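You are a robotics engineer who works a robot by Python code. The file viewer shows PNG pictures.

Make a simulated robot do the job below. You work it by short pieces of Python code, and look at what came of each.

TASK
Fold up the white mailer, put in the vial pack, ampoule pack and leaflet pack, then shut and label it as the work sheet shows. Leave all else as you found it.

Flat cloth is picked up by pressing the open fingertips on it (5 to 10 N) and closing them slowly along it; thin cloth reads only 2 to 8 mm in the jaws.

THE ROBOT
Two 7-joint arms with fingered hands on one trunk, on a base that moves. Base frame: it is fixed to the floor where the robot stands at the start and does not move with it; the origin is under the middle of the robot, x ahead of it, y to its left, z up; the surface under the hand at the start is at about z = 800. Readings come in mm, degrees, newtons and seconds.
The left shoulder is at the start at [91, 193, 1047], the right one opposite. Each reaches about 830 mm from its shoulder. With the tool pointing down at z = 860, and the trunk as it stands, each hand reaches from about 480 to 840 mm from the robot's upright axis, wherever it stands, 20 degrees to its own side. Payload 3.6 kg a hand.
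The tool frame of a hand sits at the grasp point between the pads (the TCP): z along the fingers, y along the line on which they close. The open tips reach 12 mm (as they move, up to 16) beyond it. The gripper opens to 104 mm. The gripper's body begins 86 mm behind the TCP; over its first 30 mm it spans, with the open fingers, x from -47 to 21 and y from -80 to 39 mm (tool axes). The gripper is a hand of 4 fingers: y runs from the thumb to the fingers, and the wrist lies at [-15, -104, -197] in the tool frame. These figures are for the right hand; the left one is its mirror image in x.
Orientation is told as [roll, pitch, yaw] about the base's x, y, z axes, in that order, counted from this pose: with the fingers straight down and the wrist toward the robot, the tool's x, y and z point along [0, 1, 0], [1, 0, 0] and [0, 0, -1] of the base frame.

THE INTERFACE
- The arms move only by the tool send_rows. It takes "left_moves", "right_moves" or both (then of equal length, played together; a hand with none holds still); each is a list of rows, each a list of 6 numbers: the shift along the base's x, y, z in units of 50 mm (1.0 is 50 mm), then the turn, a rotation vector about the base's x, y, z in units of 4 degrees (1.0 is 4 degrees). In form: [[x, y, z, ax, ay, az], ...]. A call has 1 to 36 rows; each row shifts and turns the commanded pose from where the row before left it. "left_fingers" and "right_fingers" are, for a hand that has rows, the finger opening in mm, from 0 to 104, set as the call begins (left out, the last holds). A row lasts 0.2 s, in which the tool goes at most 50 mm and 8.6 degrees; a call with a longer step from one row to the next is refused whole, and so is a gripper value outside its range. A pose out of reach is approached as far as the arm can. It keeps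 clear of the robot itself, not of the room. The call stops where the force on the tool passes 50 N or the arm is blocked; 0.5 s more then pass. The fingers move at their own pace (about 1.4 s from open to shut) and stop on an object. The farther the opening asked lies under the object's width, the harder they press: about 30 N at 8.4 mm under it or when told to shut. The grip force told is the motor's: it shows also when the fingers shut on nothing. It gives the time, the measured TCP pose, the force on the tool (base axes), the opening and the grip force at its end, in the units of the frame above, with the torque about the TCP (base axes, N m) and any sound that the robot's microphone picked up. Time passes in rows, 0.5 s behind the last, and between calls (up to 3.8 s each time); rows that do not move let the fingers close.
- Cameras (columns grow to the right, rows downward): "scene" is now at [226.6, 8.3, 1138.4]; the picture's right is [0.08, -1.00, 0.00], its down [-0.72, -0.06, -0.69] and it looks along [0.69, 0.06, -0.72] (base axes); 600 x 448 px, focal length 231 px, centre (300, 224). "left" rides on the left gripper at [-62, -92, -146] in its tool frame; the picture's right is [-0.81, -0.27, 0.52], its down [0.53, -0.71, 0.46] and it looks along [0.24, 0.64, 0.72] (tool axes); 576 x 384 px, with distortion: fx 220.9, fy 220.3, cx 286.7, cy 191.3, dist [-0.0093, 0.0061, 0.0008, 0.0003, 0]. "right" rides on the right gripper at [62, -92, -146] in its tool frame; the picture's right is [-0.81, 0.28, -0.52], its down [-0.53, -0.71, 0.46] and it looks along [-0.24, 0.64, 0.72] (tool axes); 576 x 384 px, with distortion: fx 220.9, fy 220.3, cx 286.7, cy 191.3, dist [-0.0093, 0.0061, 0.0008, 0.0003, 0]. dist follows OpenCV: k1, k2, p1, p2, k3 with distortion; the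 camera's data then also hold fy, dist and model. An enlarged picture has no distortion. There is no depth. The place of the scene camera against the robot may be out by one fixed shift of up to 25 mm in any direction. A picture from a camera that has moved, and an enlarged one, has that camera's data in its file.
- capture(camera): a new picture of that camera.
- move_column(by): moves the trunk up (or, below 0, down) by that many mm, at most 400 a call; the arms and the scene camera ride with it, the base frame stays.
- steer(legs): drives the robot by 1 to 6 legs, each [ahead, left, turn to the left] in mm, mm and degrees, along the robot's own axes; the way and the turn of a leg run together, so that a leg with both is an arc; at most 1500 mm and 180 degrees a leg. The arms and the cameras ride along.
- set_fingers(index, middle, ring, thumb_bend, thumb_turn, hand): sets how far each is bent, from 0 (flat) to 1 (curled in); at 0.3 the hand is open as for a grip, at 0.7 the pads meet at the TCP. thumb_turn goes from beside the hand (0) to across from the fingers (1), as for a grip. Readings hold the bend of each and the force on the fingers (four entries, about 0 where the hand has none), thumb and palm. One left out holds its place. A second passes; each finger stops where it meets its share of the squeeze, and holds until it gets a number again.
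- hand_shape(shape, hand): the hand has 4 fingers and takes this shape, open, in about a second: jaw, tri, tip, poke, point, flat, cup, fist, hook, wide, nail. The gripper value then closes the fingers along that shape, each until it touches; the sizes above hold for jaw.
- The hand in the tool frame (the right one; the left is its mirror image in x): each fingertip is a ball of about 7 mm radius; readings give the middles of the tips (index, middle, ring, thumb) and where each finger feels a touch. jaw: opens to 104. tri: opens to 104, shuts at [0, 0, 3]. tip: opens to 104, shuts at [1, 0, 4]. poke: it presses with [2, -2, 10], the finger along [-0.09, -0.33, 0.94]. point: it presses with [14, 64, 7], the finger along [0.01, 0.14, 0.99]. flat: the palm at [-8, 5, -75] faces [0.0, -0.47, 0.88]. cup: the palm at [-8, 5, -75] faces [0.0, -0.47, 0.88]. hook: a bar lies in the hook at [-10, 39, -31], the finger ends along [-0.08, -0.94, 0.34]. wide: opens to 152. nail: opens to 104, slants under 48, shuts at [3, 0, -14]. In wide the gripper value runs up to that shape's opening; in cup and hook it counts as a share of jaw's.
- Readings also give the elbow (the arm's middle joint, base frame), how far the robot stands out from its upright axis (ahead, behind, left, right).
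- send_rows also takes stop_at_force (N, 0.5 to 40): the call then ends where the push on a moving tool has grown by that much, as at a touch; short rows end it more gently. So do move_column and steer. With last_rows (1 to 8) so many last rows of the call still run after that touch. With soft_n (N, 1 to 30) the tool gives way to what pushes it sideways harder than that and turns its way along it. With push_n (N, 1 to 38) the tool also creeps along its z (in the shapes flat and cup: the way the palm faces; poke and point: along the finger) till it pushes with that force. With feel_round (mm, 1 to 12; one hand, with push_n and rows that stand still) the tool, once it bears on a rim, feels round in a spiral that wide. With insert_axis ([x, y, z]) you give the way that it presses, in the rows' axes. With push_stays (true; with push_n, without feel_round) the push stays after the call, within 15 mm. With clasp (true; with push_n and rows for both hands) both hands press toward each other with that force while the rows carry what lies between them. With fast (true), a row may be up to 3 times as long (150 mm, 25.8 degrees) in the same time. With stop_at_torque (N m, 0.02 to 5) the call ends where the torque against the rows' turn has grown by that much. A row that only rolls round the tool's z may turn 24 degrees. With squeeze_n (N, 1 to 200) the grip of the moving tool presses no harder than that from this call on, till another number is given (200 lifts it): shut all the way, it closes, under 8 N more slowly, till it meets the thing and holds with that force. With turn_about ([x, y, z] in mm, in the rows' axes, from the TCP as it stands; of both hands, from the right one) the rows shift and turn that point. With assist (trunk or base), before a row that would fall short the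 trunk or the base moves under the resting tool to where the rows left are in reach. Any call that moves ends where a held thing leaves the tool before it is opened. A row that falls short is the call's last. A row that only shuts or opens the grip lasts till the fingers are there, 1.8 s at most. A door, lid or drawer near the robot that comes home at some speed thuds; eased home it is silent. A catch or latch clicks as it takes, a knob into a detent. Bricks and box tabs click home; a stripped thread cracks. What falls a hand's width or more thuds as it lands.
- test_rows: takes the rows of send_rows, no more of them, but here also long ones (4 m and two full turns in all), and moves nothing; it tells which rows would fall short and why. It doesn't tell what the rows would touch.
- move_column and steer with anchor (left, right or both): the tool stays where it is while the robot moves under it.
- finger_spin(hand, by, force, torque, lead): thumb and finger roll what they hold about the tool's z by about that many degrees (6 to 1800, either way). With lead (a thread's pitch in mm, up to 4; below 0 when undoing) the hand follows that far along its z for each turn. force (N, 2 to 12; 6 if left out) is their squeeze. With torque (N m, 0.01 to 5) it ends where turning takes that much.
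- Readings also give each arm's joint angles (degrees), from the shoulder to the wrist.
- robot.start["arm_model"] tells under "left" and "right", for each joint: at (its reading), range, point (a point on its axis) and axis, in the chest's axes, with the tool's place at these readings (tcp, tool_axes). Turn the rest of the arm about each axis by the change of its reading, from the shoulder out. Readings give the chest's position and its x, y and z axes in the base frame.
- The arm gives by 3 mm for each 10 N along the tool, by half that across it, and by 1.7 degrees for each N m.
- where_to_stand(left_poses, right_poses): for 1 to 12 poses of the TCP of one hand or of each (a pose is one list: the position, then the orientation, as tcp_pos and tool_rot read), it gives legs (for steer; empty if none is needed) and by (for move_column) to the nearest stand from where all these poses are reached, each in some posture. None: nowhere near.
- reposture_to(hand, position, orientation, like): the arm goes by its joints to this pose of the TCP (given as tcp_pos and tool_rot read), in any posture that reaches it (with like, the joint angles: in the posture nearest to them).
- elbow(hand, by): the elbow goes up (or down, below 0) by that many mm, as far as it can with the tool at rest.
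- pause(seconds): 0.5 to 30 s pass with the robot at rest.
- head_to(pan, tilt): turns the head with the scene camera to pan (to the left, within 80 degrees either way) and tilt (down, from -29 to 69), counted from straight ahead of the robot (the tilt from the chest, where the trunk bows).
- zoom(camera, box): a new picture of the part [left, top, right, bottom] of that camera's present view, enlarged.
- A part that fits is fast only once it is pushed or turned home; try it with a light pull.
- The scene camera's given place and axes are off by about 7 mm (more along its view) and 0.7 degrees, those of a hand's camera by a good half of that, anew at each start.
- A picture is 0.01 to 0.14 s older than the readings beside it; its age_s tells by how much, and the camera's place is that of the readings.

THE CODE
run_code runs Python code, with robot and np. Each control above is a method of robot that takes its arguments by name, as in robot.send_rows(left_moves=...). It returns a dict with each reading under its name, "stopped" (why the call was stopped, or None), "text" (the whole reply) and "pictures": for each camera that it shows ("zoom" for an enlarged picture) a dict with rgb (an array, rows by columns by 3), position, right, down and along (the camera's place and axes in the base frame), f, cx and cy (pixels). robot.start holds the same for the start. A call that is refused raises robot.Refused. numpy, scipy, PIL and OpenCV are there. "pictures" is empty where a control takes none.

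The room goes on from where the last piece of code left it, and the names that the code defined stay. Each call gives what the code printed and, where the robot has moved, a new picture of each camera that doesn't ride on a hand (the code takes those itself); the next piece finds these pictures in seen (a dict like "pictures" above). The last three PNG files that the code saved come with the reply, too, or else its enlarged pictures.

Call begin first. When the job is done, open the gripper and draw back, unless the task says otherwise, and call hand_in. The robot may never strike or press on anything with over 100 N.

Request:
begin()

```text
The code runs in /workdir/runs/start0.
clock: 0.0
left_tcp_pos: [554.6, 176.8, 983.8]
left_tool_rot: [0.0, 0.0, 0.0]
left_contact_force: [-0.6, -0.2, -0.2]
left_torque: [-0.01, -0.01, 0.02]
left_gripper_width: 103.4
left_grip_force: 0.0
left_shape: jaw
left_bend: [0.3, 0.3, 0.3, 0.3, 0.97]
left_finger forces: [0.1, 0.0, 0.0, 0.1, 0.1, 0.0]
left_fingertips: [[-6.3, 58.3, 3.3], [10.6, 59.1, 4.4], [28.3, 59.9, 0.2], [-0.4, -58.4, 2.2]]
left_joint angles: [103.1, 35.1, -32.0, 112.4, 49.5, -115.2, 43.2]
left_elbow: [342.7, 359.5, 968.5]
right_tcp_pos: [487.6, -202.9, 951.0]
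right_tool_rot: [0.1, -0.1, -0.1]
right_contact_force: [-0.2, 1.5, 0.9]
right_torque: [0.0, 0.03, 0.01]
right_gripper_width: 103.8
right_grip_force: 0.1
right_shape: jaw
right_bend: [0.3, 0.3, 0.3, 0.3, 0.97]
right_finger forces: [0.0, 0.0, 0.1, 0.0, 0.1, 0.0]
right_fingertips: [[5.8, 58.3, 3.4], [-11.8, 58.9, 3.9], [-27.9, 59.0, -0.1], [0.5, -59.2, 1.6]]
right_joint angles: [100.5, 53.4, -37.1, 129.2, -117.5, 106.9, -124.7]
right_elbow: [283.2, -435.3, 982.6]
trunk travel left (down, up): [-275.0, 261.0]
robot x, y, heading: [1.1, -0.1, -0.1]
stands out: [630.0, 288.0, 436.0, 509.0]
chest position: [74.1, 0.7, 1059.5]
chest axes: [[0.8142, 0.0, -0.5806], [0.0, 1.0, 0.0], [0.5806, 0.0, 0.8142]]
head pan, tilt: [4.6, 46.2]
at 0 s; pictures: scene
```

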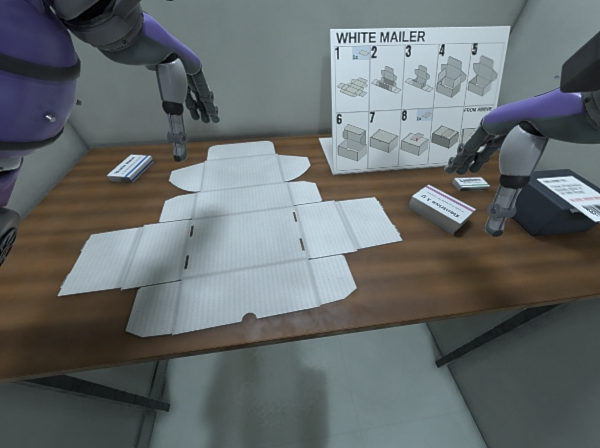

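```python
from PIL import Image
print(robot.start.keys())
for k,v in robot.start.items():
    if k not in('pictures','text'): print(k,v)
p=robot.start['pictures']['scene']
print({k:v for k,v in p.items() if k!='rgb'})
for i,b in enumerate([[325,20,515,180],[330,40,420,110],[410,40,510,115]]):
    r=robot.zoom(camera='scene',box=b)
    Image.fromarray(r['pictures']['zoom']['rgb']).save(f'z{i}.png')
    print(r['pictures']['zoom']['rgb'].shape)
```

```text
dict_keys(['stopped', 'text', 'clock', 'left_tcp_pos', 'left_tool_rot', 'left_contact_force', 'left_torque', 'left_gripper_width', 'left_grip_force', 'left_shape', 'left_bend', 'left_finger forces', 'left_fingertips', 'left_joint angles', 'left_elbow', 'right_tcp_pos', 'right_tool_rot', 'right_contact_force', 'right_torque', 'right_gripper_width', 'right_grip_force', 'right_shape', 'right_bend', 'right_finger forces', 'right_fingertips', 'right_joint angles', 'right_elbow', 'trunk travel left (down, up)', 'robot x, y, heading', 'stands out', 'chest position', 'chest axes', 'head pan, tilt', 'pictures', 'arm_model'])
stopped None
clock 0.0
left_tcp_pos [554.6, 176.8, 983.8]
left_tool_rot [0.0, 0.0, 0.0]
left_contact_force [-0.6, -0.2, -0.2]
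left_torque [-0.01, -0.01, 0.02]
left_gripper_width 103.4
left_grip_force 0.0
left_shape jaw
left_bend [0.3, 0.3, 0.3, 0.3, 0.97]
left_finger forces [0.1, 0.0, 0.0, 0.1, 0.1, 0.0]
left_fingertips [[-6.3, 58.3, 3.3], [10.6, 59.1, 4.4], [28.3, 59.9, 0.2], [-0.4, -58.4, 2.2]]
left_joint angles [103.1, 35.1, -32.0, 112.4, 49.5, -115.2, 43.2]
left_elbow [342.7, 359.5, 968.5]
right_tcp_pos [487.6, -202.9, 951.0]
right_tool_rot [0.1, -0.1, -0.1]
right_contact_force [-0.2, 1.5, 0.9]
right_torque [0.0, 0.03, 0.01]
right_gripper_width 103.8
right_grip_force 0.1
right_shape jaw
right_bend [0.3, 0.3, 0.3, 0.3, 0.97]
right_finger forces [0.0, 0.0, 0.1, 0.0, 0.1, 0.0]
right_fingertips [[5.8, 58.3, 3.4], [-11.8, 58.9, 3.9], [-27.9, 59.0, -0.1], [0.5, -59.2, 1.6]]
right_joint angles [100.5, 53.4, -37.1, 129.2, -117.5, 106.9, -124.7]
right_elbow [283.2, -435.3, 982.6]
trunk travel left (down, up) [-275.0, 261.0]
robot x, y, heading [1.1, -0.1, -0.1]
stands out [630.0, 288.0, 436.0, 509.0]
chest position [74.1, 0.7, 1059.5]
chest axes [[0.8142, 0.0, -0.5806], [0.0, 1.0, 0.0], [0.5806, 0.0, 0.8142]]
head pan, tilt [4.6, 46.2]
arm_model {'left': {'at': [103.07, 35.07, -32.0, 112.4, 49.54, -115.17, 43.19], 'range': [[-66.0, 170.0], [-23.0, 147.0], [-147.0, 147.0], [2.0, 144.0], [-164.0, 164.0], [-115.0, 115.0], [-172.0, 172.0]], 'point': [[20.0, 124.6, 0.0], [20.0, 192.6, 0.0], [94.6, 246.4, 17.3], [271.8, 359.2, 83.9], [275.4, 312.8, 168.5], [234.9, 191.4, 316.8], [287.3, 191.4, 300.2]], 'axis': [[0.0, -1.0, 0.0], [-0.2262, 0.0, 0.9741], [-0.7972, -0.5746, -0.1851], [0.5945, -0.6941, -0.406], [0.2069, 0.6199, -0.7569], [-0.2055, -0.7288, -0.6531], [-0.9537, -0.0006, 0.3007]], 'slides': [False, False, False, False, False, False, False], 'tcp': [434.4, 176.5, 216.8], 'tool_axes': [[-0.0005, 1.0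, 0.0005], [0.8141, 0.0001, 0.5807], [0.5807, 0.0007, -0.8141]]}, 'right': {'at': [100.49, 53.44, -37.1, 129.2, -117.46, 106.93, -124.74], 'range': [[-66.0, 170.0], [-23.0, 147.0], [-147.0, 147.0], [2.0, 144.0], [-164.0, 164.0], [-115.0, 115.0], [-172.0, 172.0]], 'point': [[20.0, -124.6, 0.0], [20.0, -192.6, 0.0], [74.8, -267.8, 10.2], [212.4, -432.7, 59.3], [221.3, -371.8, 133.8], [199.0, -217.9, 252.8], [251.5, -217.9, 236.2]], 'axis': [[0.0, -1.0, 0.0], [0.1821, 0.0, -0.9833], [0.5858, -0.8032, 0.1085], [-0.7398, -0.4752, 0.4764], [-0.1137, 0.7861, 0.6075], [-0.2472, 0.5699, -0.7836], [0.9536, -0.0001, -0.3009]], 'slides': [False, False, False, False, False, False, False], 'tcp': [398.6, -202.9, 152.8], 'tool_axes': [[0.0001, 1.0, 0.0], [0.8143, 0.0, 0.5805], [0.5805, -0.0001, -0.8143]]}}
{'position': array([ 226.6,    8.3, 1138.4]), 'right': array([ 0.0806, -0.9967,  0.    ]), 'down': array([-0.7199, -0.0582, -0.6916]), 'along': array([ 0.6893,  0.0557, -0.7223]), 'f': 230.7, 'cx': 300.0, 'cy': 224.0, 'age_s': 0.035}
(448, 600, 3)
(448, 600, 3)
(448, 600, 3)
at 0 s; pictures: z0.png, z1.png, z2.png
```

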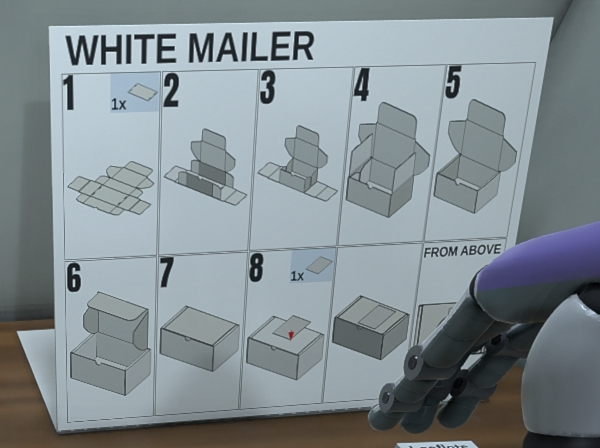

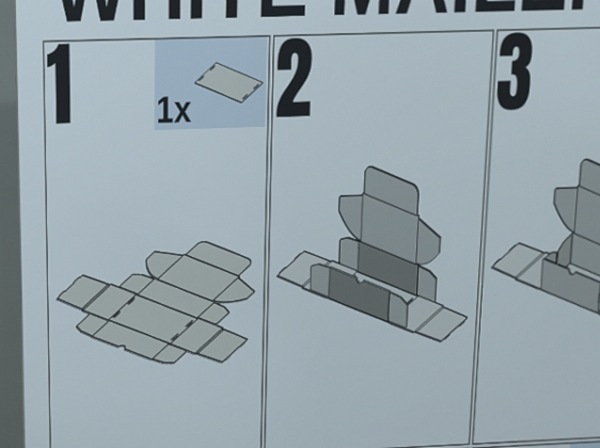

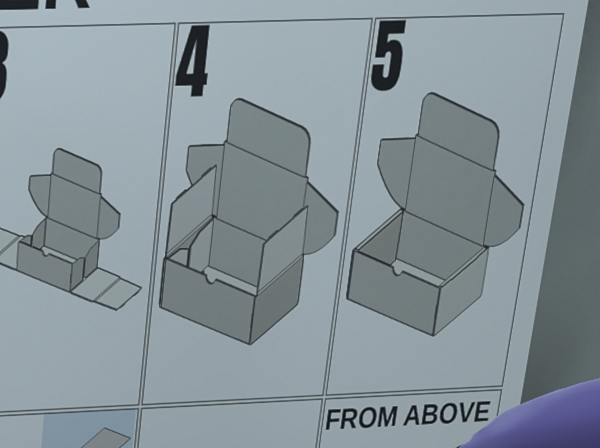

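```python
import cv2, json
from scipy.spatial.transform import Rotation as Rot
S={'last':robot.start}
def show(r,keys=None):
    print('stopped',r.get('stopped'),'t',r.get('clock'))
    for h in('left','right'):
        if h+'_tcp_pos' in r:
            print(h,r[h+'_tcp_pos'],r[h+'_tool_rot'],'F',r[h+'_contact_force'],'w',r[h+'_gripper_width'],r.get(h+'_shape'))
def save(p,name,scale=1):
    im=Image.fromarray(p['rgb'])
    if scale!=1: im=im.resize((int(im.width*scale),int(im.height*scale)),Image.LANCZOS)
    im.save(name+'.png')
r=robot.send_rows(left_moves=[[-0.1,0.6,0.3,0,0,0]]*4,right_moves=[[-0.1,-0.7,0.5,0,0,0]]*4)
show(r); print(r['text'])
for c in('left','right'):
    p=robot.capture(camera=c)['pictures'][c]; save(p,c,1.5); print({k:v for k,v in p.items() if k!='rgb'})
r=robot.zoom(camera='scene',box=[400,95,500,170]); save(r['pictures']['zoom'],'z')
```

```text
stopped None t 1.4
left [533.9, 294.8, 1044.7] [0.0, 0.0, -0.1] F [-0.3, 0.3, 0.0] w 103.4 jaw
right [467.6, -342.7, 1053.5] [0.2, -0.1, 0.0] F [-0.4, 0.2, -0.4] w 103.5 jaw
clock: 1.4
left_tcp_pos: [533.9, 294.8, 1044.7]
left_tool_rot: [0.0, 0.0, -0.1]
left_contact_force: [-0.3, 0.3, 0.0]
left_torque: [-0.01, 0.01, -0.02]
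left_gripper_width: 103.4
left_grip_force: 0.1
left_shape: jaw
left_bend: [0.3, 0.3, 0.3, 0.3, 0.97]
left_finger forces: [0.0, 0.0, 0.1, 0.1, 0.0, 0.0]
left_fingertips: [[-6.3, 58.3, 3.3], [10.6, 59.1, 4.4], [28.3, 59.9, 0.2], [-0.4, -58.4, 2.2]]
left_joint angles: [117.3, 58.4, -38.8, 106.0, 71.1, -105.2, 34.8]
left_elbow: [270.5, 448.6, 1038.4]
right_tcp_pos: [467.6, -342.7, 1053.5]
right_tool_rot: [0.2, -0.1, 0.0]
right_contact_force: [-0.4, 0.2, -0.4]
right_torque: [0.01, 0.01, 0.01]
right_gripper_width: 103.5
right_grip_force: 0.1
right_shape: jaw
right_bend: [0.3, 0.3, 0.3, 0.3, 0.97]
right_finger forces: [0.0, 0.0, 0.0, 0.0, 0.0, 0.1]
right_fingertips: [[5.8, 58.3, 3.4], [-11.8, 58.9, 3.9], [-27.9, 59.0, -0.1], [0.5, -59.2, 1.6]]
right_joint angles: [115.0, 72.9, -33.8, 113.0, -97.9, 103.7, -147.3]
right_elbow: [202.1, -486.5, 1049.5]
left joints allow a turn about the tool's z of: [110.0, -90.0]
right joints allow a turn about the tool's z of: [50.0, -20.0]
trunk travel left (down, up): [-275.0, 261.0]
robot x, y, heading: [1.2, -0.1, -0.1]
stands out: [610.0, 289.0, 526.0, 559.0]
chest position: [76.8, -0.6, 1054.2]
chest axes: [[0.8119, 0.0001, -0.5837], [0.0, 1.0, 0.0001], [0.5837, -0.0001, 0.8119]]
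head pan, tilt: [4.6, 46.3]
{'position': array([ 441.4,  233.3, 1189.1]), 'right': array([-0.275, -0.81 , -0.518]), 'down': array([-0.7122,  0.5335, -0.4563]), 'along': array([ 0.646 ,  0.2434, -0.7236]), 'f': 220.9, 'cx': 286.7, 'cy': 191.3, 'fy': 220.3, 'dist': array([-0.0093,  0.0061,  0.0008,  0.0003,  0.    ]), 'model': 'radial', 'age_s': 0.026}
{'position': array([ 376.1, -281.1, 1199.2]), 'right': array([ 0.2764, -0.8106,  0.5162]), 'down': array([-0.7128, -0.5332, -0.4557]), 'along': array([ 0.6446, -0.242 , -0.7251]), 'f': 220.9, 'cx': 286.7, 'cy': 191.3, 'fy': 220.3, 'dist': array([-0.0093,  0.0061,  0.0008,  0.0003,  0.    ]), 'model': 'radial', 'age_s': 0.016}
at 1 s; pictures: scene, left.png, right.png, z.png
```

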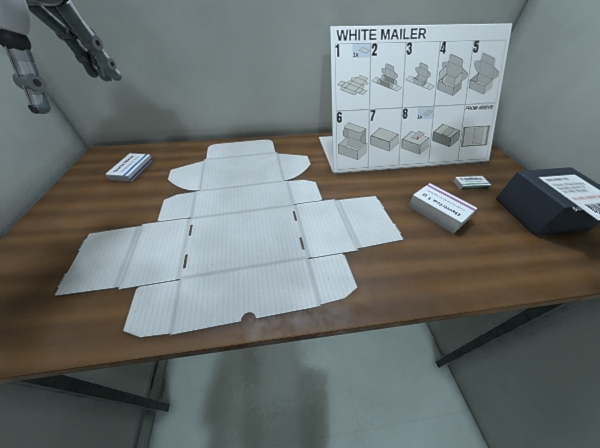

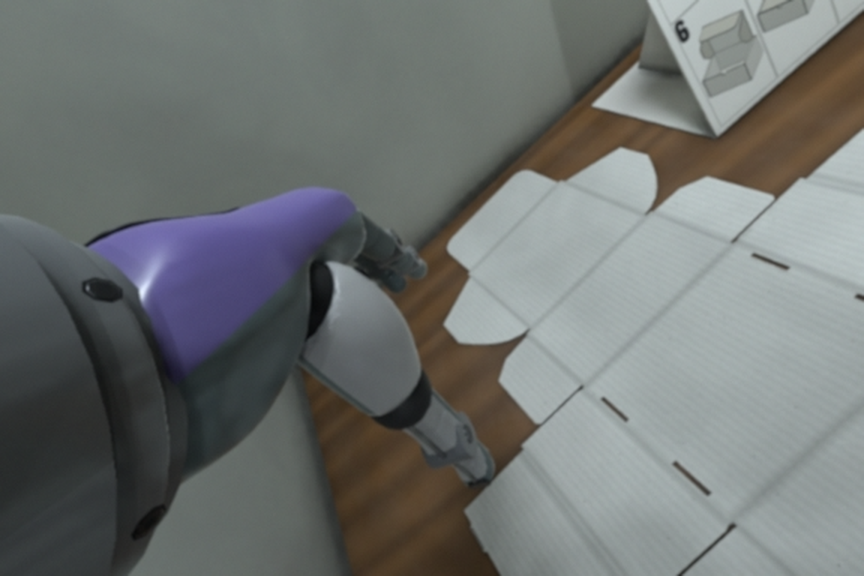

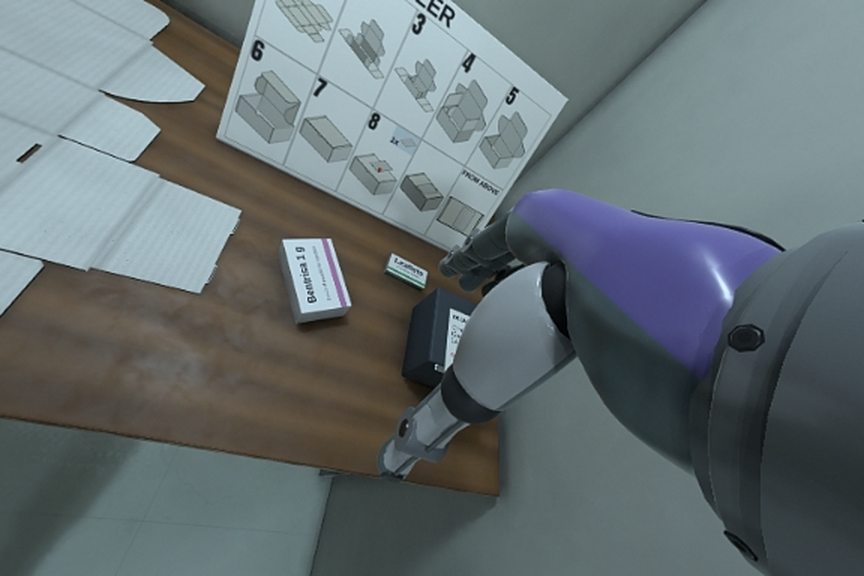

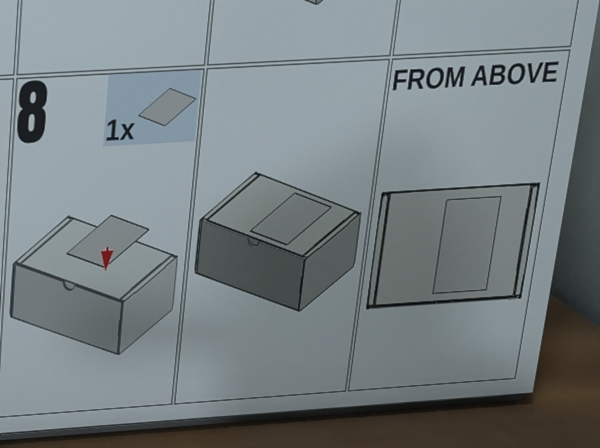

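```python
def Z(box,name,cam='scene'):
    r=robot.zoom(camera=cam,box=box); p=r['pictures']['zoom']; save(p,name); return p
def mosaic(ps,name,cols=2):
    ims=[p['rgb'] if isinstance(p,dict) else p for p in ps]
    h=max(i.shape[0] for i in ims); w=max(i.shape[1] for i in ims)
    rows=(len(ims)+cols-1)//cols
    M=np.zeros((rows*h,cols*w,3),np.uint8)
    for k,i in enumerate(ims):
        M[(k//cols)*h:(k//cols)*h+i.shape[0],(k%cols)*w:(k%cols)*w+i.shape[1]]=i
    Image.fromarray(M).save(name+'.png')
def zz(box,cam='scene'):
    return robot.zoom(camera=cam,box=box)['pictures']['zoom']
a=[zz(b) for b in ([330,105,410,170],[370,45,450,105],[425,45,505,105],[435,105,505,160])]
mosaic(a,'m1')
a=[zz(b) for b in ([95,140,175,200],[400,170,500,245],[490,155,600,245],[130,130,370,340])]
mosaic(a,'m2')
```

```text
at 1 s; pictures: m1.png, m2.png
```

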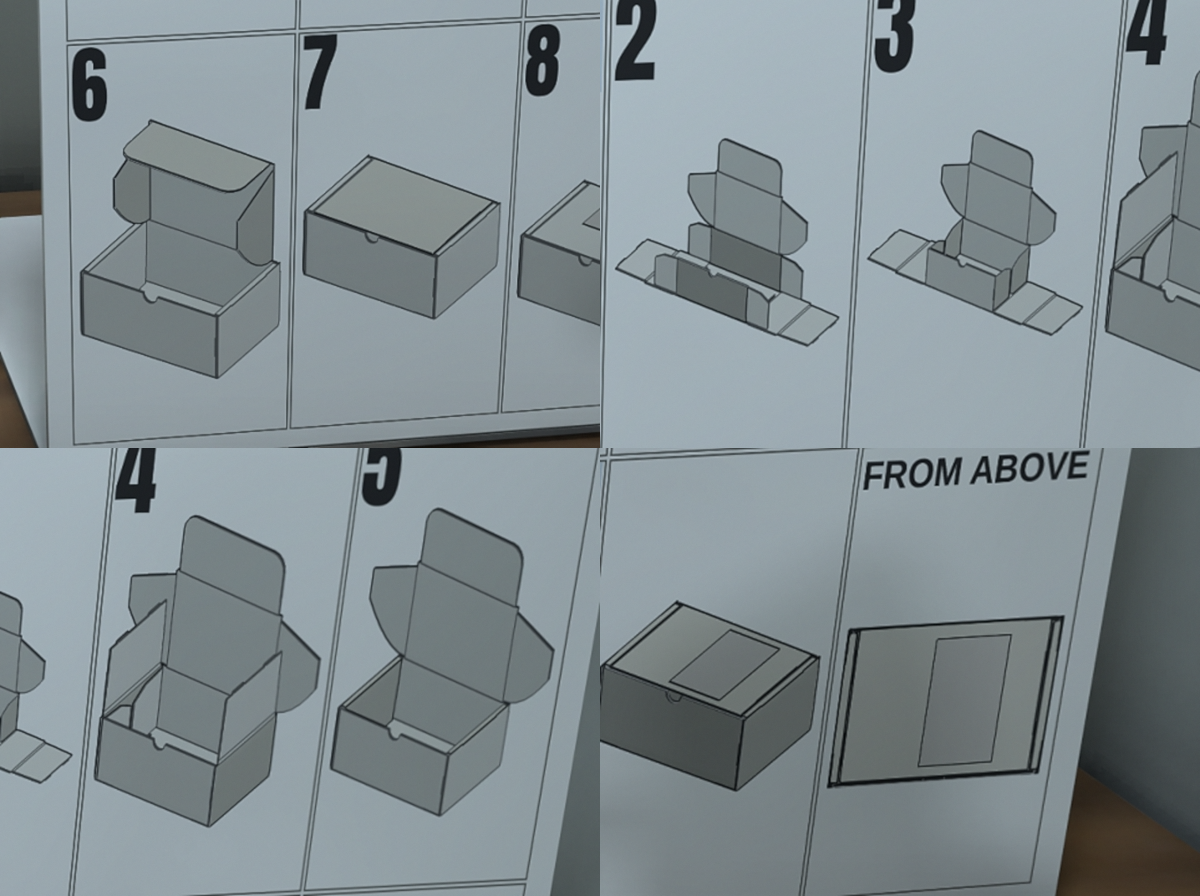

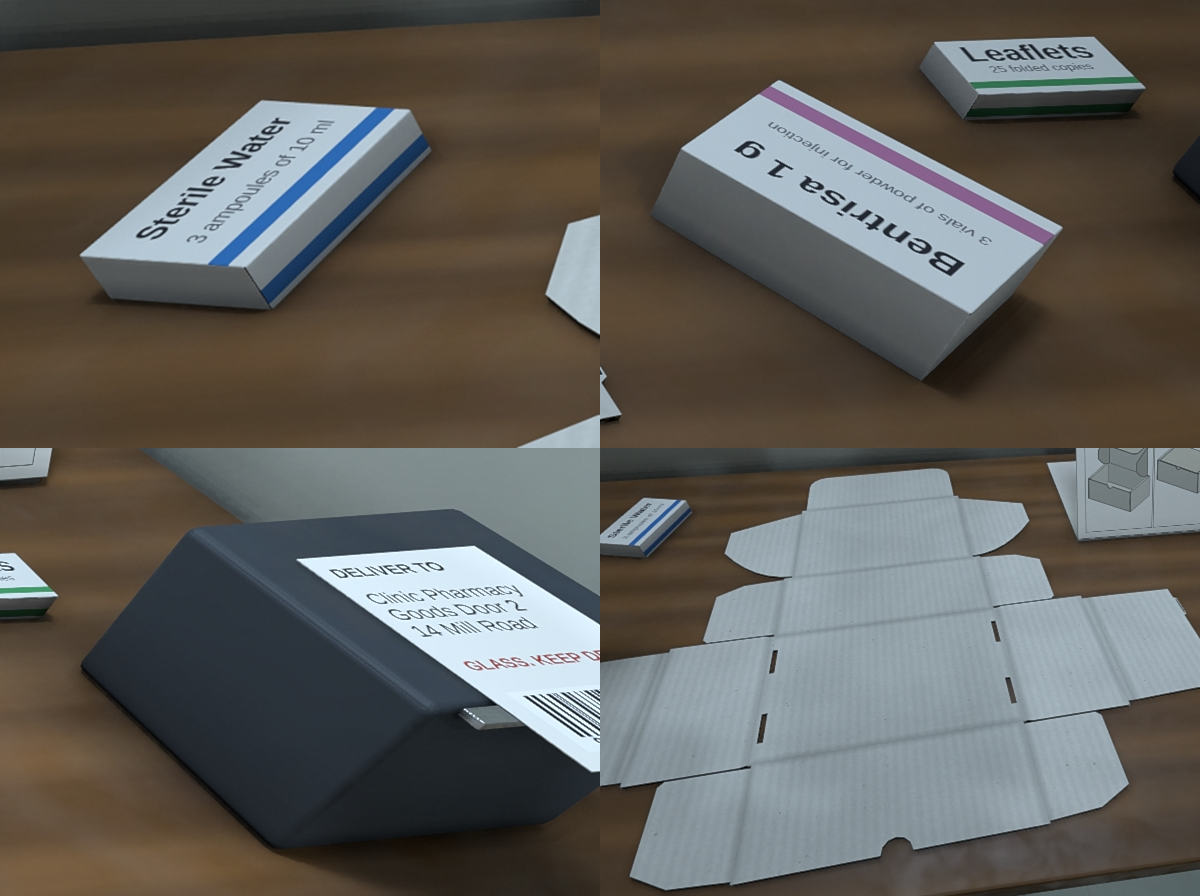

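```python
def proj(p,P):
    P=np.atleast_2d(np.asarray(P,float)); d=P-p['position']
    x=d@p['right']; y=d@p['down']; z=d@p['along']
    u=x/z; v=y/z
    if 'dist' in p and p.get('dist') is not None:
        k1,k2,p1,p2,k3=p['dist']; r2=u*u+v*v; k=1+k1*r2+k2*r2*r2+k3*r2**3
        u,v=u*k+2*p1*u*v+p2*(r2+2*u*u), v*k+p1*(r2+2*v*v)+2*p2*u*v
    out=np.stack([p['cx']+p['f']*u,p['cy']+p.get('fy',p['f'])*v],-1)
    out[z<=0]=-1e4
    return out
def ray(p,uv):
    u=(uv[0]-p['cx'])/p['f']; v=(uv[1]-p['cy'])/p.get('fy',p['f'])
    if 'dist' in p and p.get('dist') is not None:
        q=cv2.undistortPoints(np.array([[[u,v]]],float),np.eye(3),np.array(p['dist'],float))[0,0]; u,v=q
    d=p['along']+u*p['right']+v*p['down']; return d/np.linalg.norm(d)
def hit(p,uv,z=800):
    d=ray(p,uv); return p['position']+d*(z-p['position'][2])/d[2]
def tri(obs):
    A=np.zeros((3,3));b=np.zeros(3)
    for p,uv in obs:
        d=ray(p,uv);M=np.eye(3)-np.outer(d,d);A+=M;b+=M@p['position']
    X=np.linalg.solve(A,b)
    return X,[float(np.linalg.norm(np.cross(X-p['position'],ray(p,uv)))) for p,uv in obs]
def ortho(ps,xr,yr,z=800,s=1.5,grid=50,name=None):
    xs=np.arange(xr[1],xr[0],-1/s); ys=np.arange(yr[1],yr[0],-1/s)
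    X,Y=np.meshgrid(xs,ys,indexing='ij'); P=np.stack([X.ravel(),Y.ravel(),np.full(X.size,z)],-1)
    out=np.zeros(X.shape+(3,),np.uint8)
    for p in ps:
        uv=proj(p,P).reshape(X.shape+(2,)).astype(np.float32)
        im=cv2.remap(p['rgb'],uv[...,0]-0.5,uv[...,1]-0.5,cv2.INTER_LINEAR)
        h,w=p['rgb'].shape[:2]
        m=(uv[...,0]>1)&(uv[...,0]<w-1)&(uv[...,1]>1)&(uv[...,1]<h-1)
        out[m]=im[m]
    out=np.ascontiguousarray(out)
    if grid:
        for x in range(int(np.ceil(xr[0]/grid))*grid,int(xr[1]),grid):
            r_=int(round((xr[1]-x)*s)); cv2.line(out,(0,r_),(12,r_),(255,255,0),1); cv2.putText(out,str(x),(14,r_+4),0,0.4,(255,255,0),1)
            for y in range(int(np.ceil(yr[0]/grid))*grid,int(yr[1]),grid):
                c=int(round((yr[1]-y)*s)); cv2.drawMarker(out,(c,r_),(255,0,0),cv2.MARKER_CROSS,5,1)
        for y in range(int(np.ceil(yr[0]/grid))*grid,int(yr[1]),grid):
            c=int(round((yr[1]-y)*s)); cv2.putText(out,str(y),(c-12,12),0,0.4,(255,255,0),1)
    if name: Image.fromarray(out).save(name+'.png')
    return out
def tiles(box,nx,ny,cam='scene'):
    l,t,r_,b=box; out=[]
    for i in range(nx):
        for j in range(ny):
            out.append(zz([int(l+(r_-l)*i/nx)-3,int(t+(b-t)*j/ny)-3,int(l+(r_-l)*(i+1)/nx)+3,int(t+(b-t)*(j+1)/ny)+3],cam))
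    return out
sc=robot.capture(camera='scene')['pictures']['scene']
T0=tiles([45,130,420,345],3,2)
ortho([sc]+T0,(300,1000),(-250,450),z=803,s=1.6,name='o1')
ortho([sc],(250,1100),(-750,650),s=0.9,grid=100,name='o2');
```

```text
at 1 s; pictures: o1.png, o2.png
```

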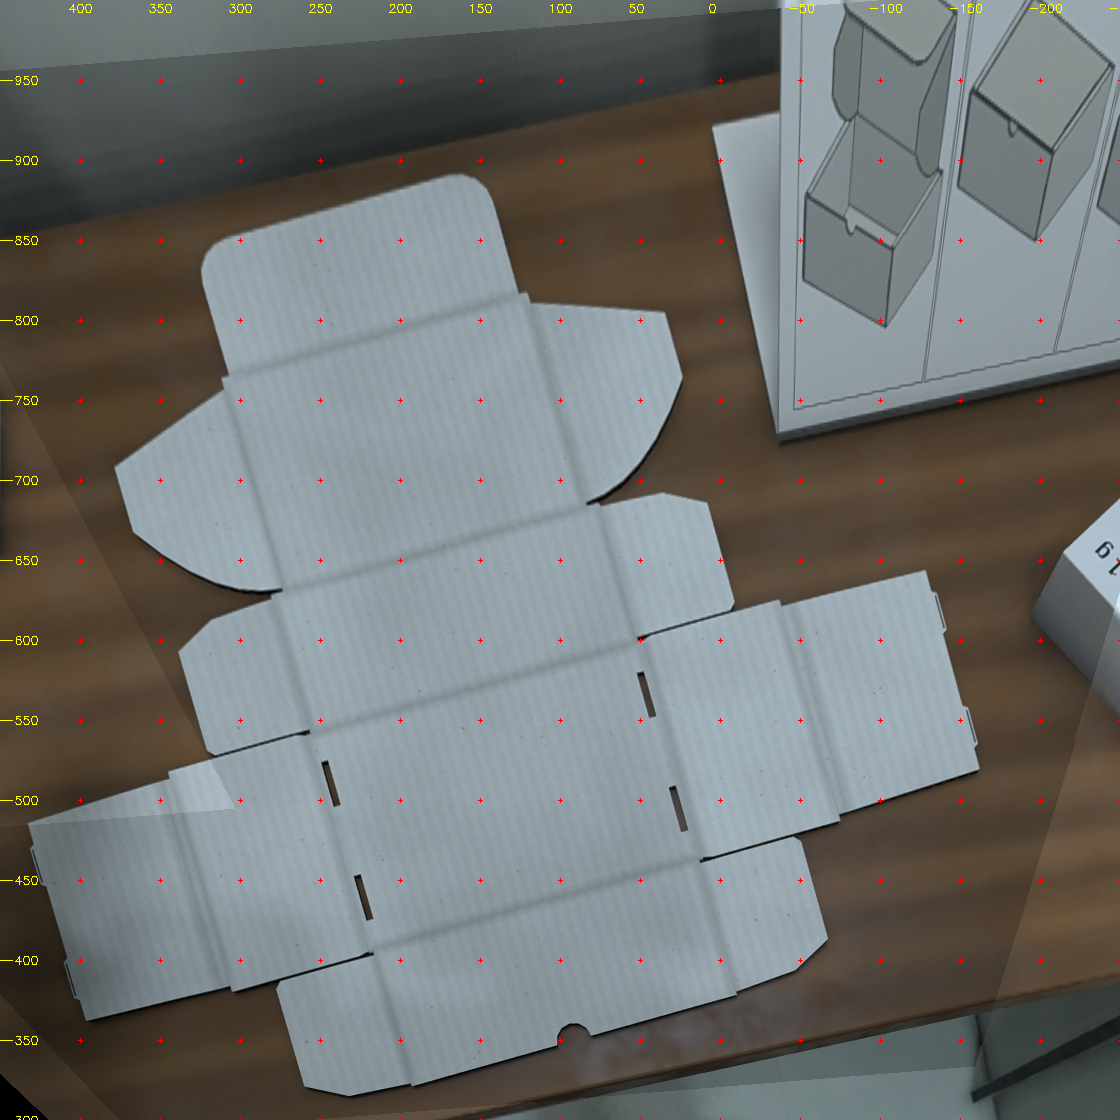

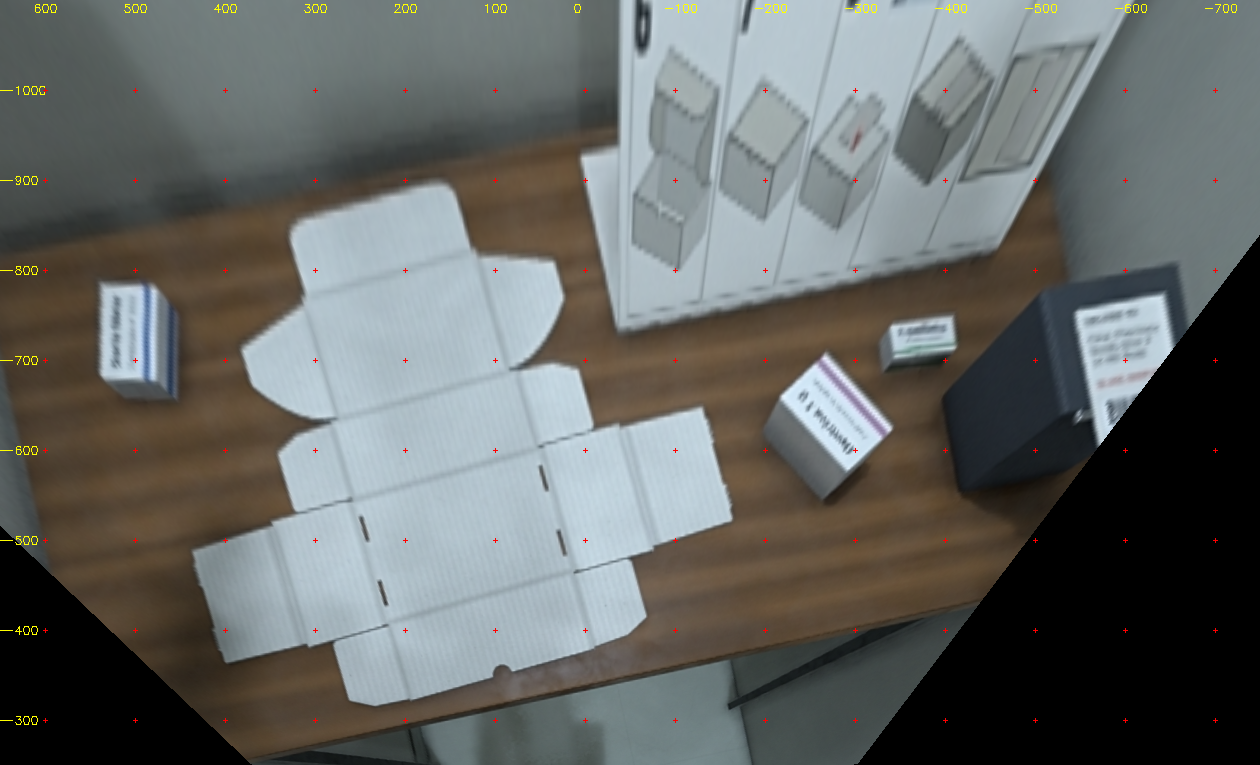

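```python
import time
t0=time.time()
r=robot.steer(legs=[[0,0,15]]); show(r); print(r['robot x, y, heading'], r['stands out'], time.time()-t0)
a=[]
for pan,tilt in[(-50,40),(35,45),(0,69),(0,46)]:
    r=robot.head_to(pan=pan,tilt=tilt); a.append(r['pictures']['scene'] if r['pictures'] else robot.capture(camera='scene')['pictures']['scene'])
mosaic(a,'m1'); print(time.time()-t0)
```

```text
stopped stopped in leg 1: the robot was blocked (the scanner: something stands in an arm's way); the commanded pose is now the measured one t 4.6
left [497.2, 355.1, 1043.1] [-0.1, 0.0, 6.5] F [-0.5, -0.3, 0.8] w 103.4 jaw
right [504.3, -287.5, 1053.0] [0.1, 0.0, 6.5] F [-0.9, -0.6, -0.4] w 103.5 jaw
[2.6, 1.5, 6.3] [609.0, 289.0, 526.0, 559.0] 4.057829141616821
15.491230249404907
at 11 s; pictures: scene, m1.png
```

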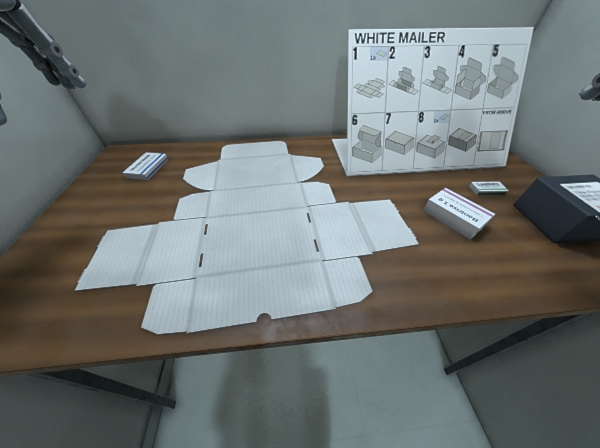

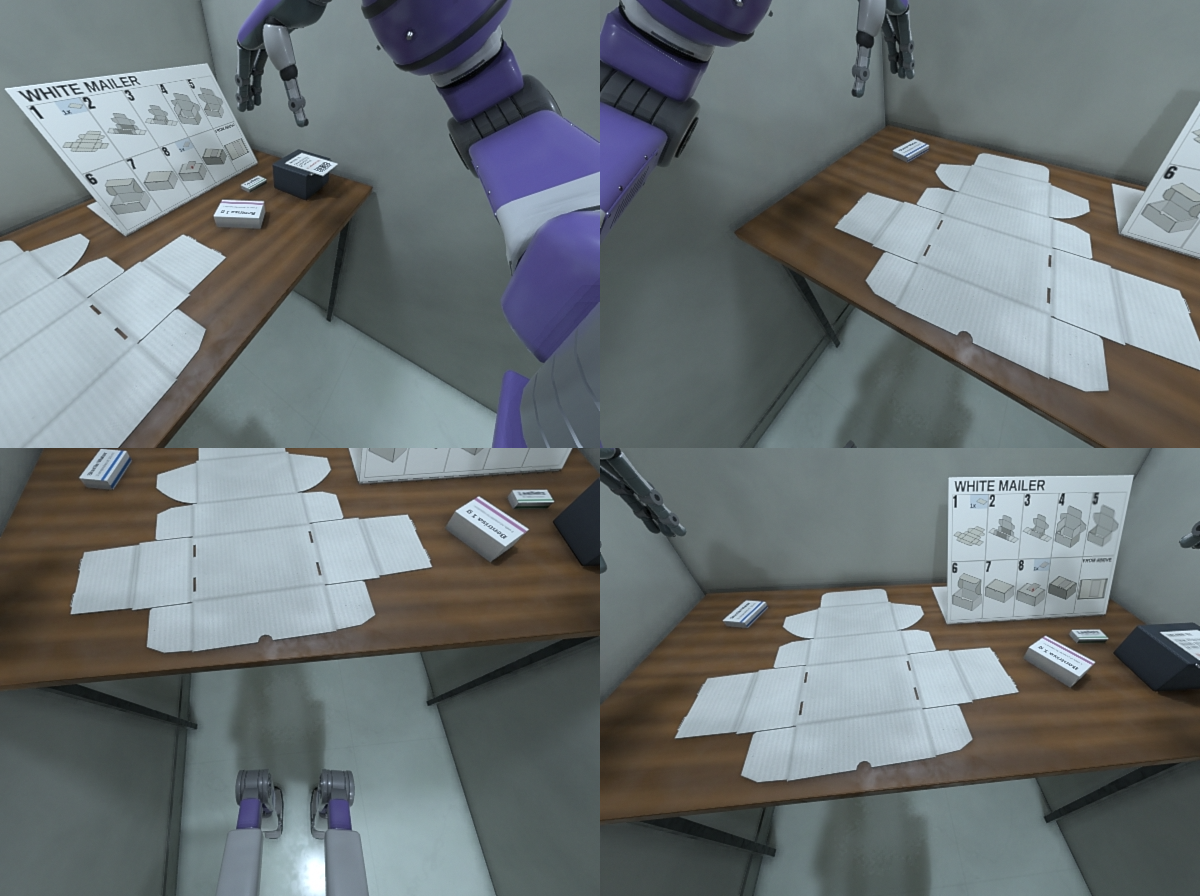

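```python
A=a
print('table FL',hit(A[1],(135,232)),'BL',hit(A[1],(287,126)),'FR',hit(A[0],(373,187)))
print('front edge',hit(A[2],(0,238)),hit(A[2],(599,186)))
print('floor-left wall',hit(A[2],(183,290),0),hit(A[2],(177,440),0),hit(A[1],(150,440),0),hit(A[1],(245,305),0))
print('floor-right wall',hit(A[2],(440,260),0),hit(A[2],(550,445),0),hit(A[0],(330,310),0),hit(A[0],(490,415),0))
print('back', hit(A[3],(105,144)),hit(A[3],(330,137)))
b=[]
for pan,tilt in[(80,45),(-80,45),(75,10),(0,46)]:
    r=robot.head_to(pan=pan,tilt=tilt); b.append(r['pictures']['scene'])
mosaic(b,'m1'); print(r['text'])
```

```text
table FL [219.36640062 539.10009691 800.        ] BL [797.42108001 673.35435208 800.        ] FR [ 477.13412815 -611.19734984  800.        ]
front edge [240.489713   439.61479776 800.        ] [ 418.20113516 -401.57175943  800.        ]
floor-left wall [230.8449454  568.71055756   0.        ] [-300.43488654  430.44415276    0.        ] [-127.04721787  513.18323845    0.        ] [423.6441104  658.91271142   0.        ]
floor-right wall [ 507.16071636 -622.05252242    0.        ] [-157.19778639 -956.42374739    0.        ] [ 562.81993867 -624.06626098    0.        ] [-154.24889761 -740.93283866    0.        ]
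back [817.32056938 689.25658474 800.        ] [941.33347174  11.1747253  800.        ]
Traceback (most recent call last):
  File "code6", line 10, in <module>
    r=robot.head_to(pan=pan,tilt=tilt); b.append(r['pictures']['scene'])
                                                 ~~~~~~~~~~~~~^^^^^^^^^
KeyError: 'scene'
at 13 s; pictures: scene
```

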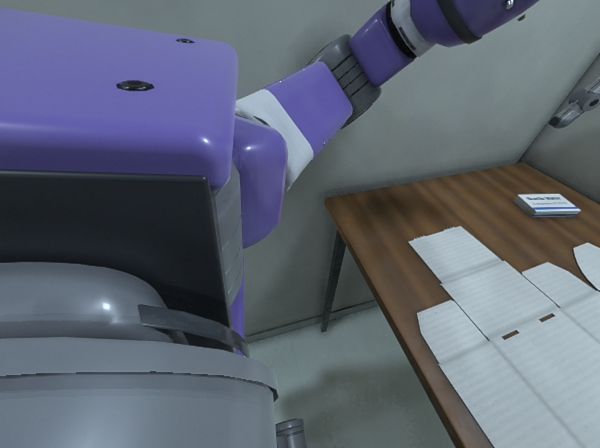

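```python
R0=np.array([[0,1,0],[1,0,0],[0,0,-1]],float).T
def Rm(rpy): return Rot.from_euler('xyz',rpy,degrees=True).as_matrix()@R0
def rpy(R): return Rot.from_matrix(R@R0.T).as_euler('xyz',degrees=True)
def Rv(v,deg): v=np.array(v,float); return Rot.from_rotvec(v/np.linalg.norm(v)*np.radians(deg)).as_matrix()
def Rz(d): return Rv([0,0,1],d)
def Ry(d): return Rv([0,1,0],d)
def Rx(d): return Rv([1,0,0],d)
ST=dict(robot.start)
def upd(r):
    for k,v in r.items():
        if k not in('pictures',): ST[k]=v
    return r
def pose(h): return np.array(ST[h+'_tcp_pos'],float),Rm(ST[h+'_tool_rot'])
def wallv(P): return -P[0]*np.sin(np.radians(12))+P[1]*np.cos(np.radians(12))
def seg(p0,R0_,p1,R1,step,astep,n=None):
    d=p1-p0; rv=np.degrees(Rot.from_matrix(R1@R0_.T).as_rotvec())
    if n is None: n=max(1,int(np.ceil(max(np.linalg.norm(d)/step,np.linalg.norm(rv)/astep))))
    return [list(d/n/50)+list(rv/n/4)]*n
def nseg(p0,R0_,p1,R1,step,astep): return len(seg(p0,R0_,p1,R1,step,astep))
def mkrows(L=None,Rr=None,step=35,astep=7):
    # L,Rr: lists of (pos,R) in base frame; equal length when both given
    out={}; cur={h:pose(h) for h in('left','right')}; W={'left':L,'right':Rr}
    hs=[h for h in W if W[h] is not None]
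    for h in hs: out[h]=[]
    for i in range(len(W[hs[0]])):
        n=max(nseg(*cur[h],np.array(W[h][i][0],float),W[h][i][1],step,astep) for h in hs)
        for h in hs:
            p,R=np.array(W[h][i][0],float),W[h][i][1]
            out[h]+=seg(*cur[h],p,R,step,astep,n); cur[h]=(p,R)
    return {h+'_moves':[[float(x) for x in row] for row in out[h]] for h in hs}
r=upd(robot.head_to(pan=0,tilt=50))
rows=mkrows([([520,250,1000],Rm([0,0,6]))],[([540,-170,1000],Rm([0,0,6]))])
print(robot.test_rows(**rows))
r=upd(robot.send_rows(**rows)); show(r); print(r['left_elbow'],wallv(r['left_elbow']))
r=upd(robot.steer(legs=[[0,-30,8.7]])); print(r['text'])
```

```text
{'stopped': None, 'text': 'every row is in reach\nleft fingertips at the last pose, as now bent (base frame): [[577.0, 249.0, 997.0], [577.0, 266.0, 996.0], [576.0, 283.0, 1000.0], [460.0, 243.0, 998.0]]\nright fingertips at the last pose, as now bent (base frame): [[597.0, -158.0, 996.0], [600.0, -175.0, 995.0], [602.0, -192.0, 999.0], [481.0, -176.0, 997.0]]', 'every row is in reach': '', 'left fingertips at the last pose, as now bent (base frame)': [[577.0, 249.0, 997.0], [577.0, 266.0, 996.0], [576.0, 283.0, 1000.0], [460.0, 243.0, 998.0]], 'right fingertips at the last pose, as now bent (base frame)': [[597.0, -158.0, 996.0], [600.0, -175.0, 995.0], [602.0, -192.0, 999.0], [481.0, -176.0, 997.0]], 'pictures': {}}
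stopped None t 16.0
left [519.3, 249.3, 998.5] [0.3, 0.0, 6.1] F [-0.6, 0.4, -0.9] w 103.4 jaw
right [539.4, -169.9, 999.0] [-0.2, 0.2, 6.0] F [-0.2, -0.7, 0.5] w 103.5 jaw
[270.9, 444.4, 1031.6] 378.3655167235722
clock: 17.3
left_tcp_pos: [480.7, 295.6, 997.9]
left_tool_rot: [0.2, 0.0, 14.6]
left_contact_force: [1.0, 0.2, -0.5]
left_torque: [0.04, -0.03, 0.0]
left_gripper_width: 103.4
left_grip_force: 0.1
left_shape: jaw
left_bend: [0.3, 0.3, 0.3, 0.3, 0.97]
left_finger forces: [0.0, 0.0, 0.0, 0.0, 0.0, 0.0]
left_fingertips: [[-6.3, 58.3, 3.3], [10.6, 59.1, 4.4], [28.3, 59.9, 0.2], [-0.4, -58.4, 2.2]]
left_joint angles: [117.6, 47.8, -49.3, 113.2, 64.9, -104.0, 51.2]
left_elbow: [206.3, 449.2, 1031.6]
right_tcp_pos: [565.6, -117.6, 1000.7]
right_tool_rot: [-0.1, 0.1, 14.8]
right_contact_force: [0.1, 0.0, 0.1]
right_torque: [-0.01, 0.02, -0.01]
right_gripper_width: 103.5
right_grip_force: 0.1
right_shape: jaw
right_bend: [0.3, 0.3, 0.3, 0.3, 0.97]
right_finger forces: [0.0, 0.0, 0.1, 0.0, 0.0, 0.0]
right_fingertips: [[5.8, 58.3, 3.4], [-11.8, 58.9, 3.9], [-27.9, 59.0, -0.1], [0.5, -59.2, 1.6]]
right_joint angles: [116.7, 57.0, -47.2, 117.9, -110.0, 102.5, -130.0]
right_elbow: [393.2, -384.5, 1031.5]
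trunk travel left (down, up): [-271.0, 265.0]
robot x, y, heading: [7.0, -28.4, 15.0]
stands out: [620.0, 289.0, 486.0, 520.0]
chest position: [78.1, -10.0, 1055.6]
chest axes: [[0.784, 0.2132, -0.583], [-0.2622, 0.965, 0.0002], [0.5626, 0.1527, 0.8125]]
head pan, tilt: [0.1, 50.1]
stops so far: 1
at 17 s; pictures: scene
```

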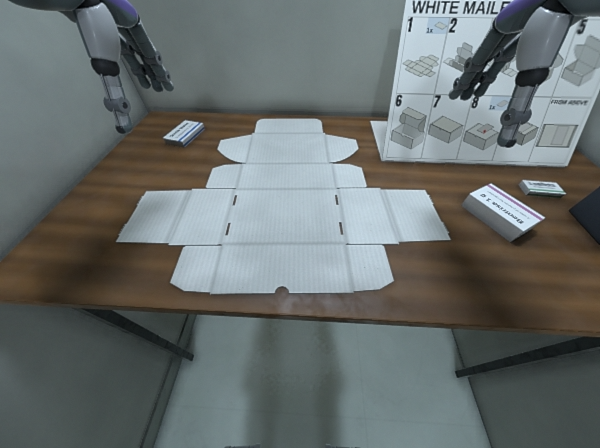

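```python
WO=np.array([505.,133.,0]); WA=15.3; RW=Rz(WA)
def w2b(P): return WO+np.asarray(P,float)@RW.T
def b2w(P): return (np.asarray(P,float)-WO)@RW
def WP(P,e=(0,0,0)):
    R=e if (isinstance(e,np.ndarray) and e.shape==(3,3)) else Rm(e)
    return (w2b(P),RW@R)
def wpose(h):
    p,R=pose(h); return b2w(p),RW.T@R
def tips(h):
    p,R=wpose(h); return p+np.array(ST[h+'_fingertips'])@R.T
np.set_printoptions(precision=1,suppress=True,linewidth=150)
def st(hs=('left','right'),t=False):
    if ST.get('stopped'): print('STOPPED',ST['stopped'])
    for h in hs:
        p,R=wpose(h); print(h,p,rpy(R),'F',np.array(ST[h+'_contact_force'])@RW,'w',ST[h+'_gripper_width'],ST[h+'_shape'],'ff',ST[h+'_finger forces'],'elb',b2w(ST[h+'_elbow']), ('wall %.0f'%wallv(ST['left_elbow']) if h=='left' else ''))
        if t: print('  tips',tips(h).round(1).tolist(),'J',ST[h+'_joint angles'])
def cap(c):
    p=robot.capture(camera=c)['pictures'][c]
    if c!='scene': p['hand']=pose(c)
    return p
def go(L=None,R=None,step=35,astep=7,test=True,hold=0,**kw):
    # L,R: (P,e) or list of them, in the work frame
    def cv(x):
        if x is None: return None
        if isinstance(x,tuple): x=[x]
        return [WP(*q) for q in x]
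    rows=mkrows(cv(L),cv(R),step,astep)
    for k in rows: rows[k]+=[[0.]*6]*hold
    n=len(next(iter(rows.values())))
    if test:
        t=robot.test_rows(**{k:v[:36] for k,v in rows.items()})
        if 'every row is in reach' not in t['text']:
            print('TEST:',t['text']); 
            if test is True: raise RuntimeError('unreachable')
    for i in range(0,n,36):
        r=upd(robot.send_rows(**{k:v[i:i+36] for k,v in rows.items()},**kw))
        if 'sound' in r['text'] or 'heard' in r['text']: print([l for l in r['text'].split('\n') if 'sound' in l or 'heard' in l])
        if r['stopped']: print('STOPPED',r['stopped']); break
    return r
def shape(s,h): return upd(robot.hand_shape(shape=s,hand=h))
go(L=([30,90,950],(0,0,0)),R=([30,-90,950],(0,0,0)))
shape('poke','left'); shape('nail','right'); st(t=True)
print(ST['left_bend'],ST['right_bend'],ST['left_fingertips'],ST['right_fingertips'])
a=[zz([100,0,300,150]),zz([270,0,470,150]),cap('left'),cap('right')]
mosaic(a,'m1')
```

```text
left [ 29.8  90.1 950.3] [0.2 0.2 0.1] F [ 0.8  0.3 -0.7] w 0.0 poke ff [0.0, 0.0, 0.0, 0.0, 0.1, 0.1] elb [-170.1  339.1 1006.2] wall 354
  tips [[29.7, 88.4, 947.0], [25.3, 98.8, 997.4], [24.0, 115.4, 1005.6], [27.3, 83.8, 991.1]] J [114.5, 37.6, -55.5, 113.4, 56.1, -103.9, 60.0]
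right [ 30.  -87.  948.8] [ 0.1 -0.1 -0.2] F [-0.1  0.   0.4] w 97.8 nail ff [0.1, 0.0, 0.0, 0.0, 0.0, 0.0] elb [-151.  -353.1 1029.6] 
  tips [[87.3, -87.3, 946.5], [25.3, -96.0, 991.1], [22.0, -111.7, 1000.4], [-29.2, -86.3, 947.1]] J [120.4, 30.7, -63.6, 110.3, -123.4, 102.7, -112.6]
[0.71, 0.93, 0.95, 1.0, 1.0] [0.31, 0.9, 0.93, 0.3, 0.97] [[-1.7, -0.1, 3.3], [8.9, -4.7, -47.1], [25.5, -6.0, -55.2], [-6.2, -2.7, -40.8]] [[-0.1, 57.3, 2.4], [-8.9, -4.6, -42.3], [-24.6, -7.8, -51.7], [0.5, -59.2, 1.6]]
at 22 s; pictures: scene, m1.png
```

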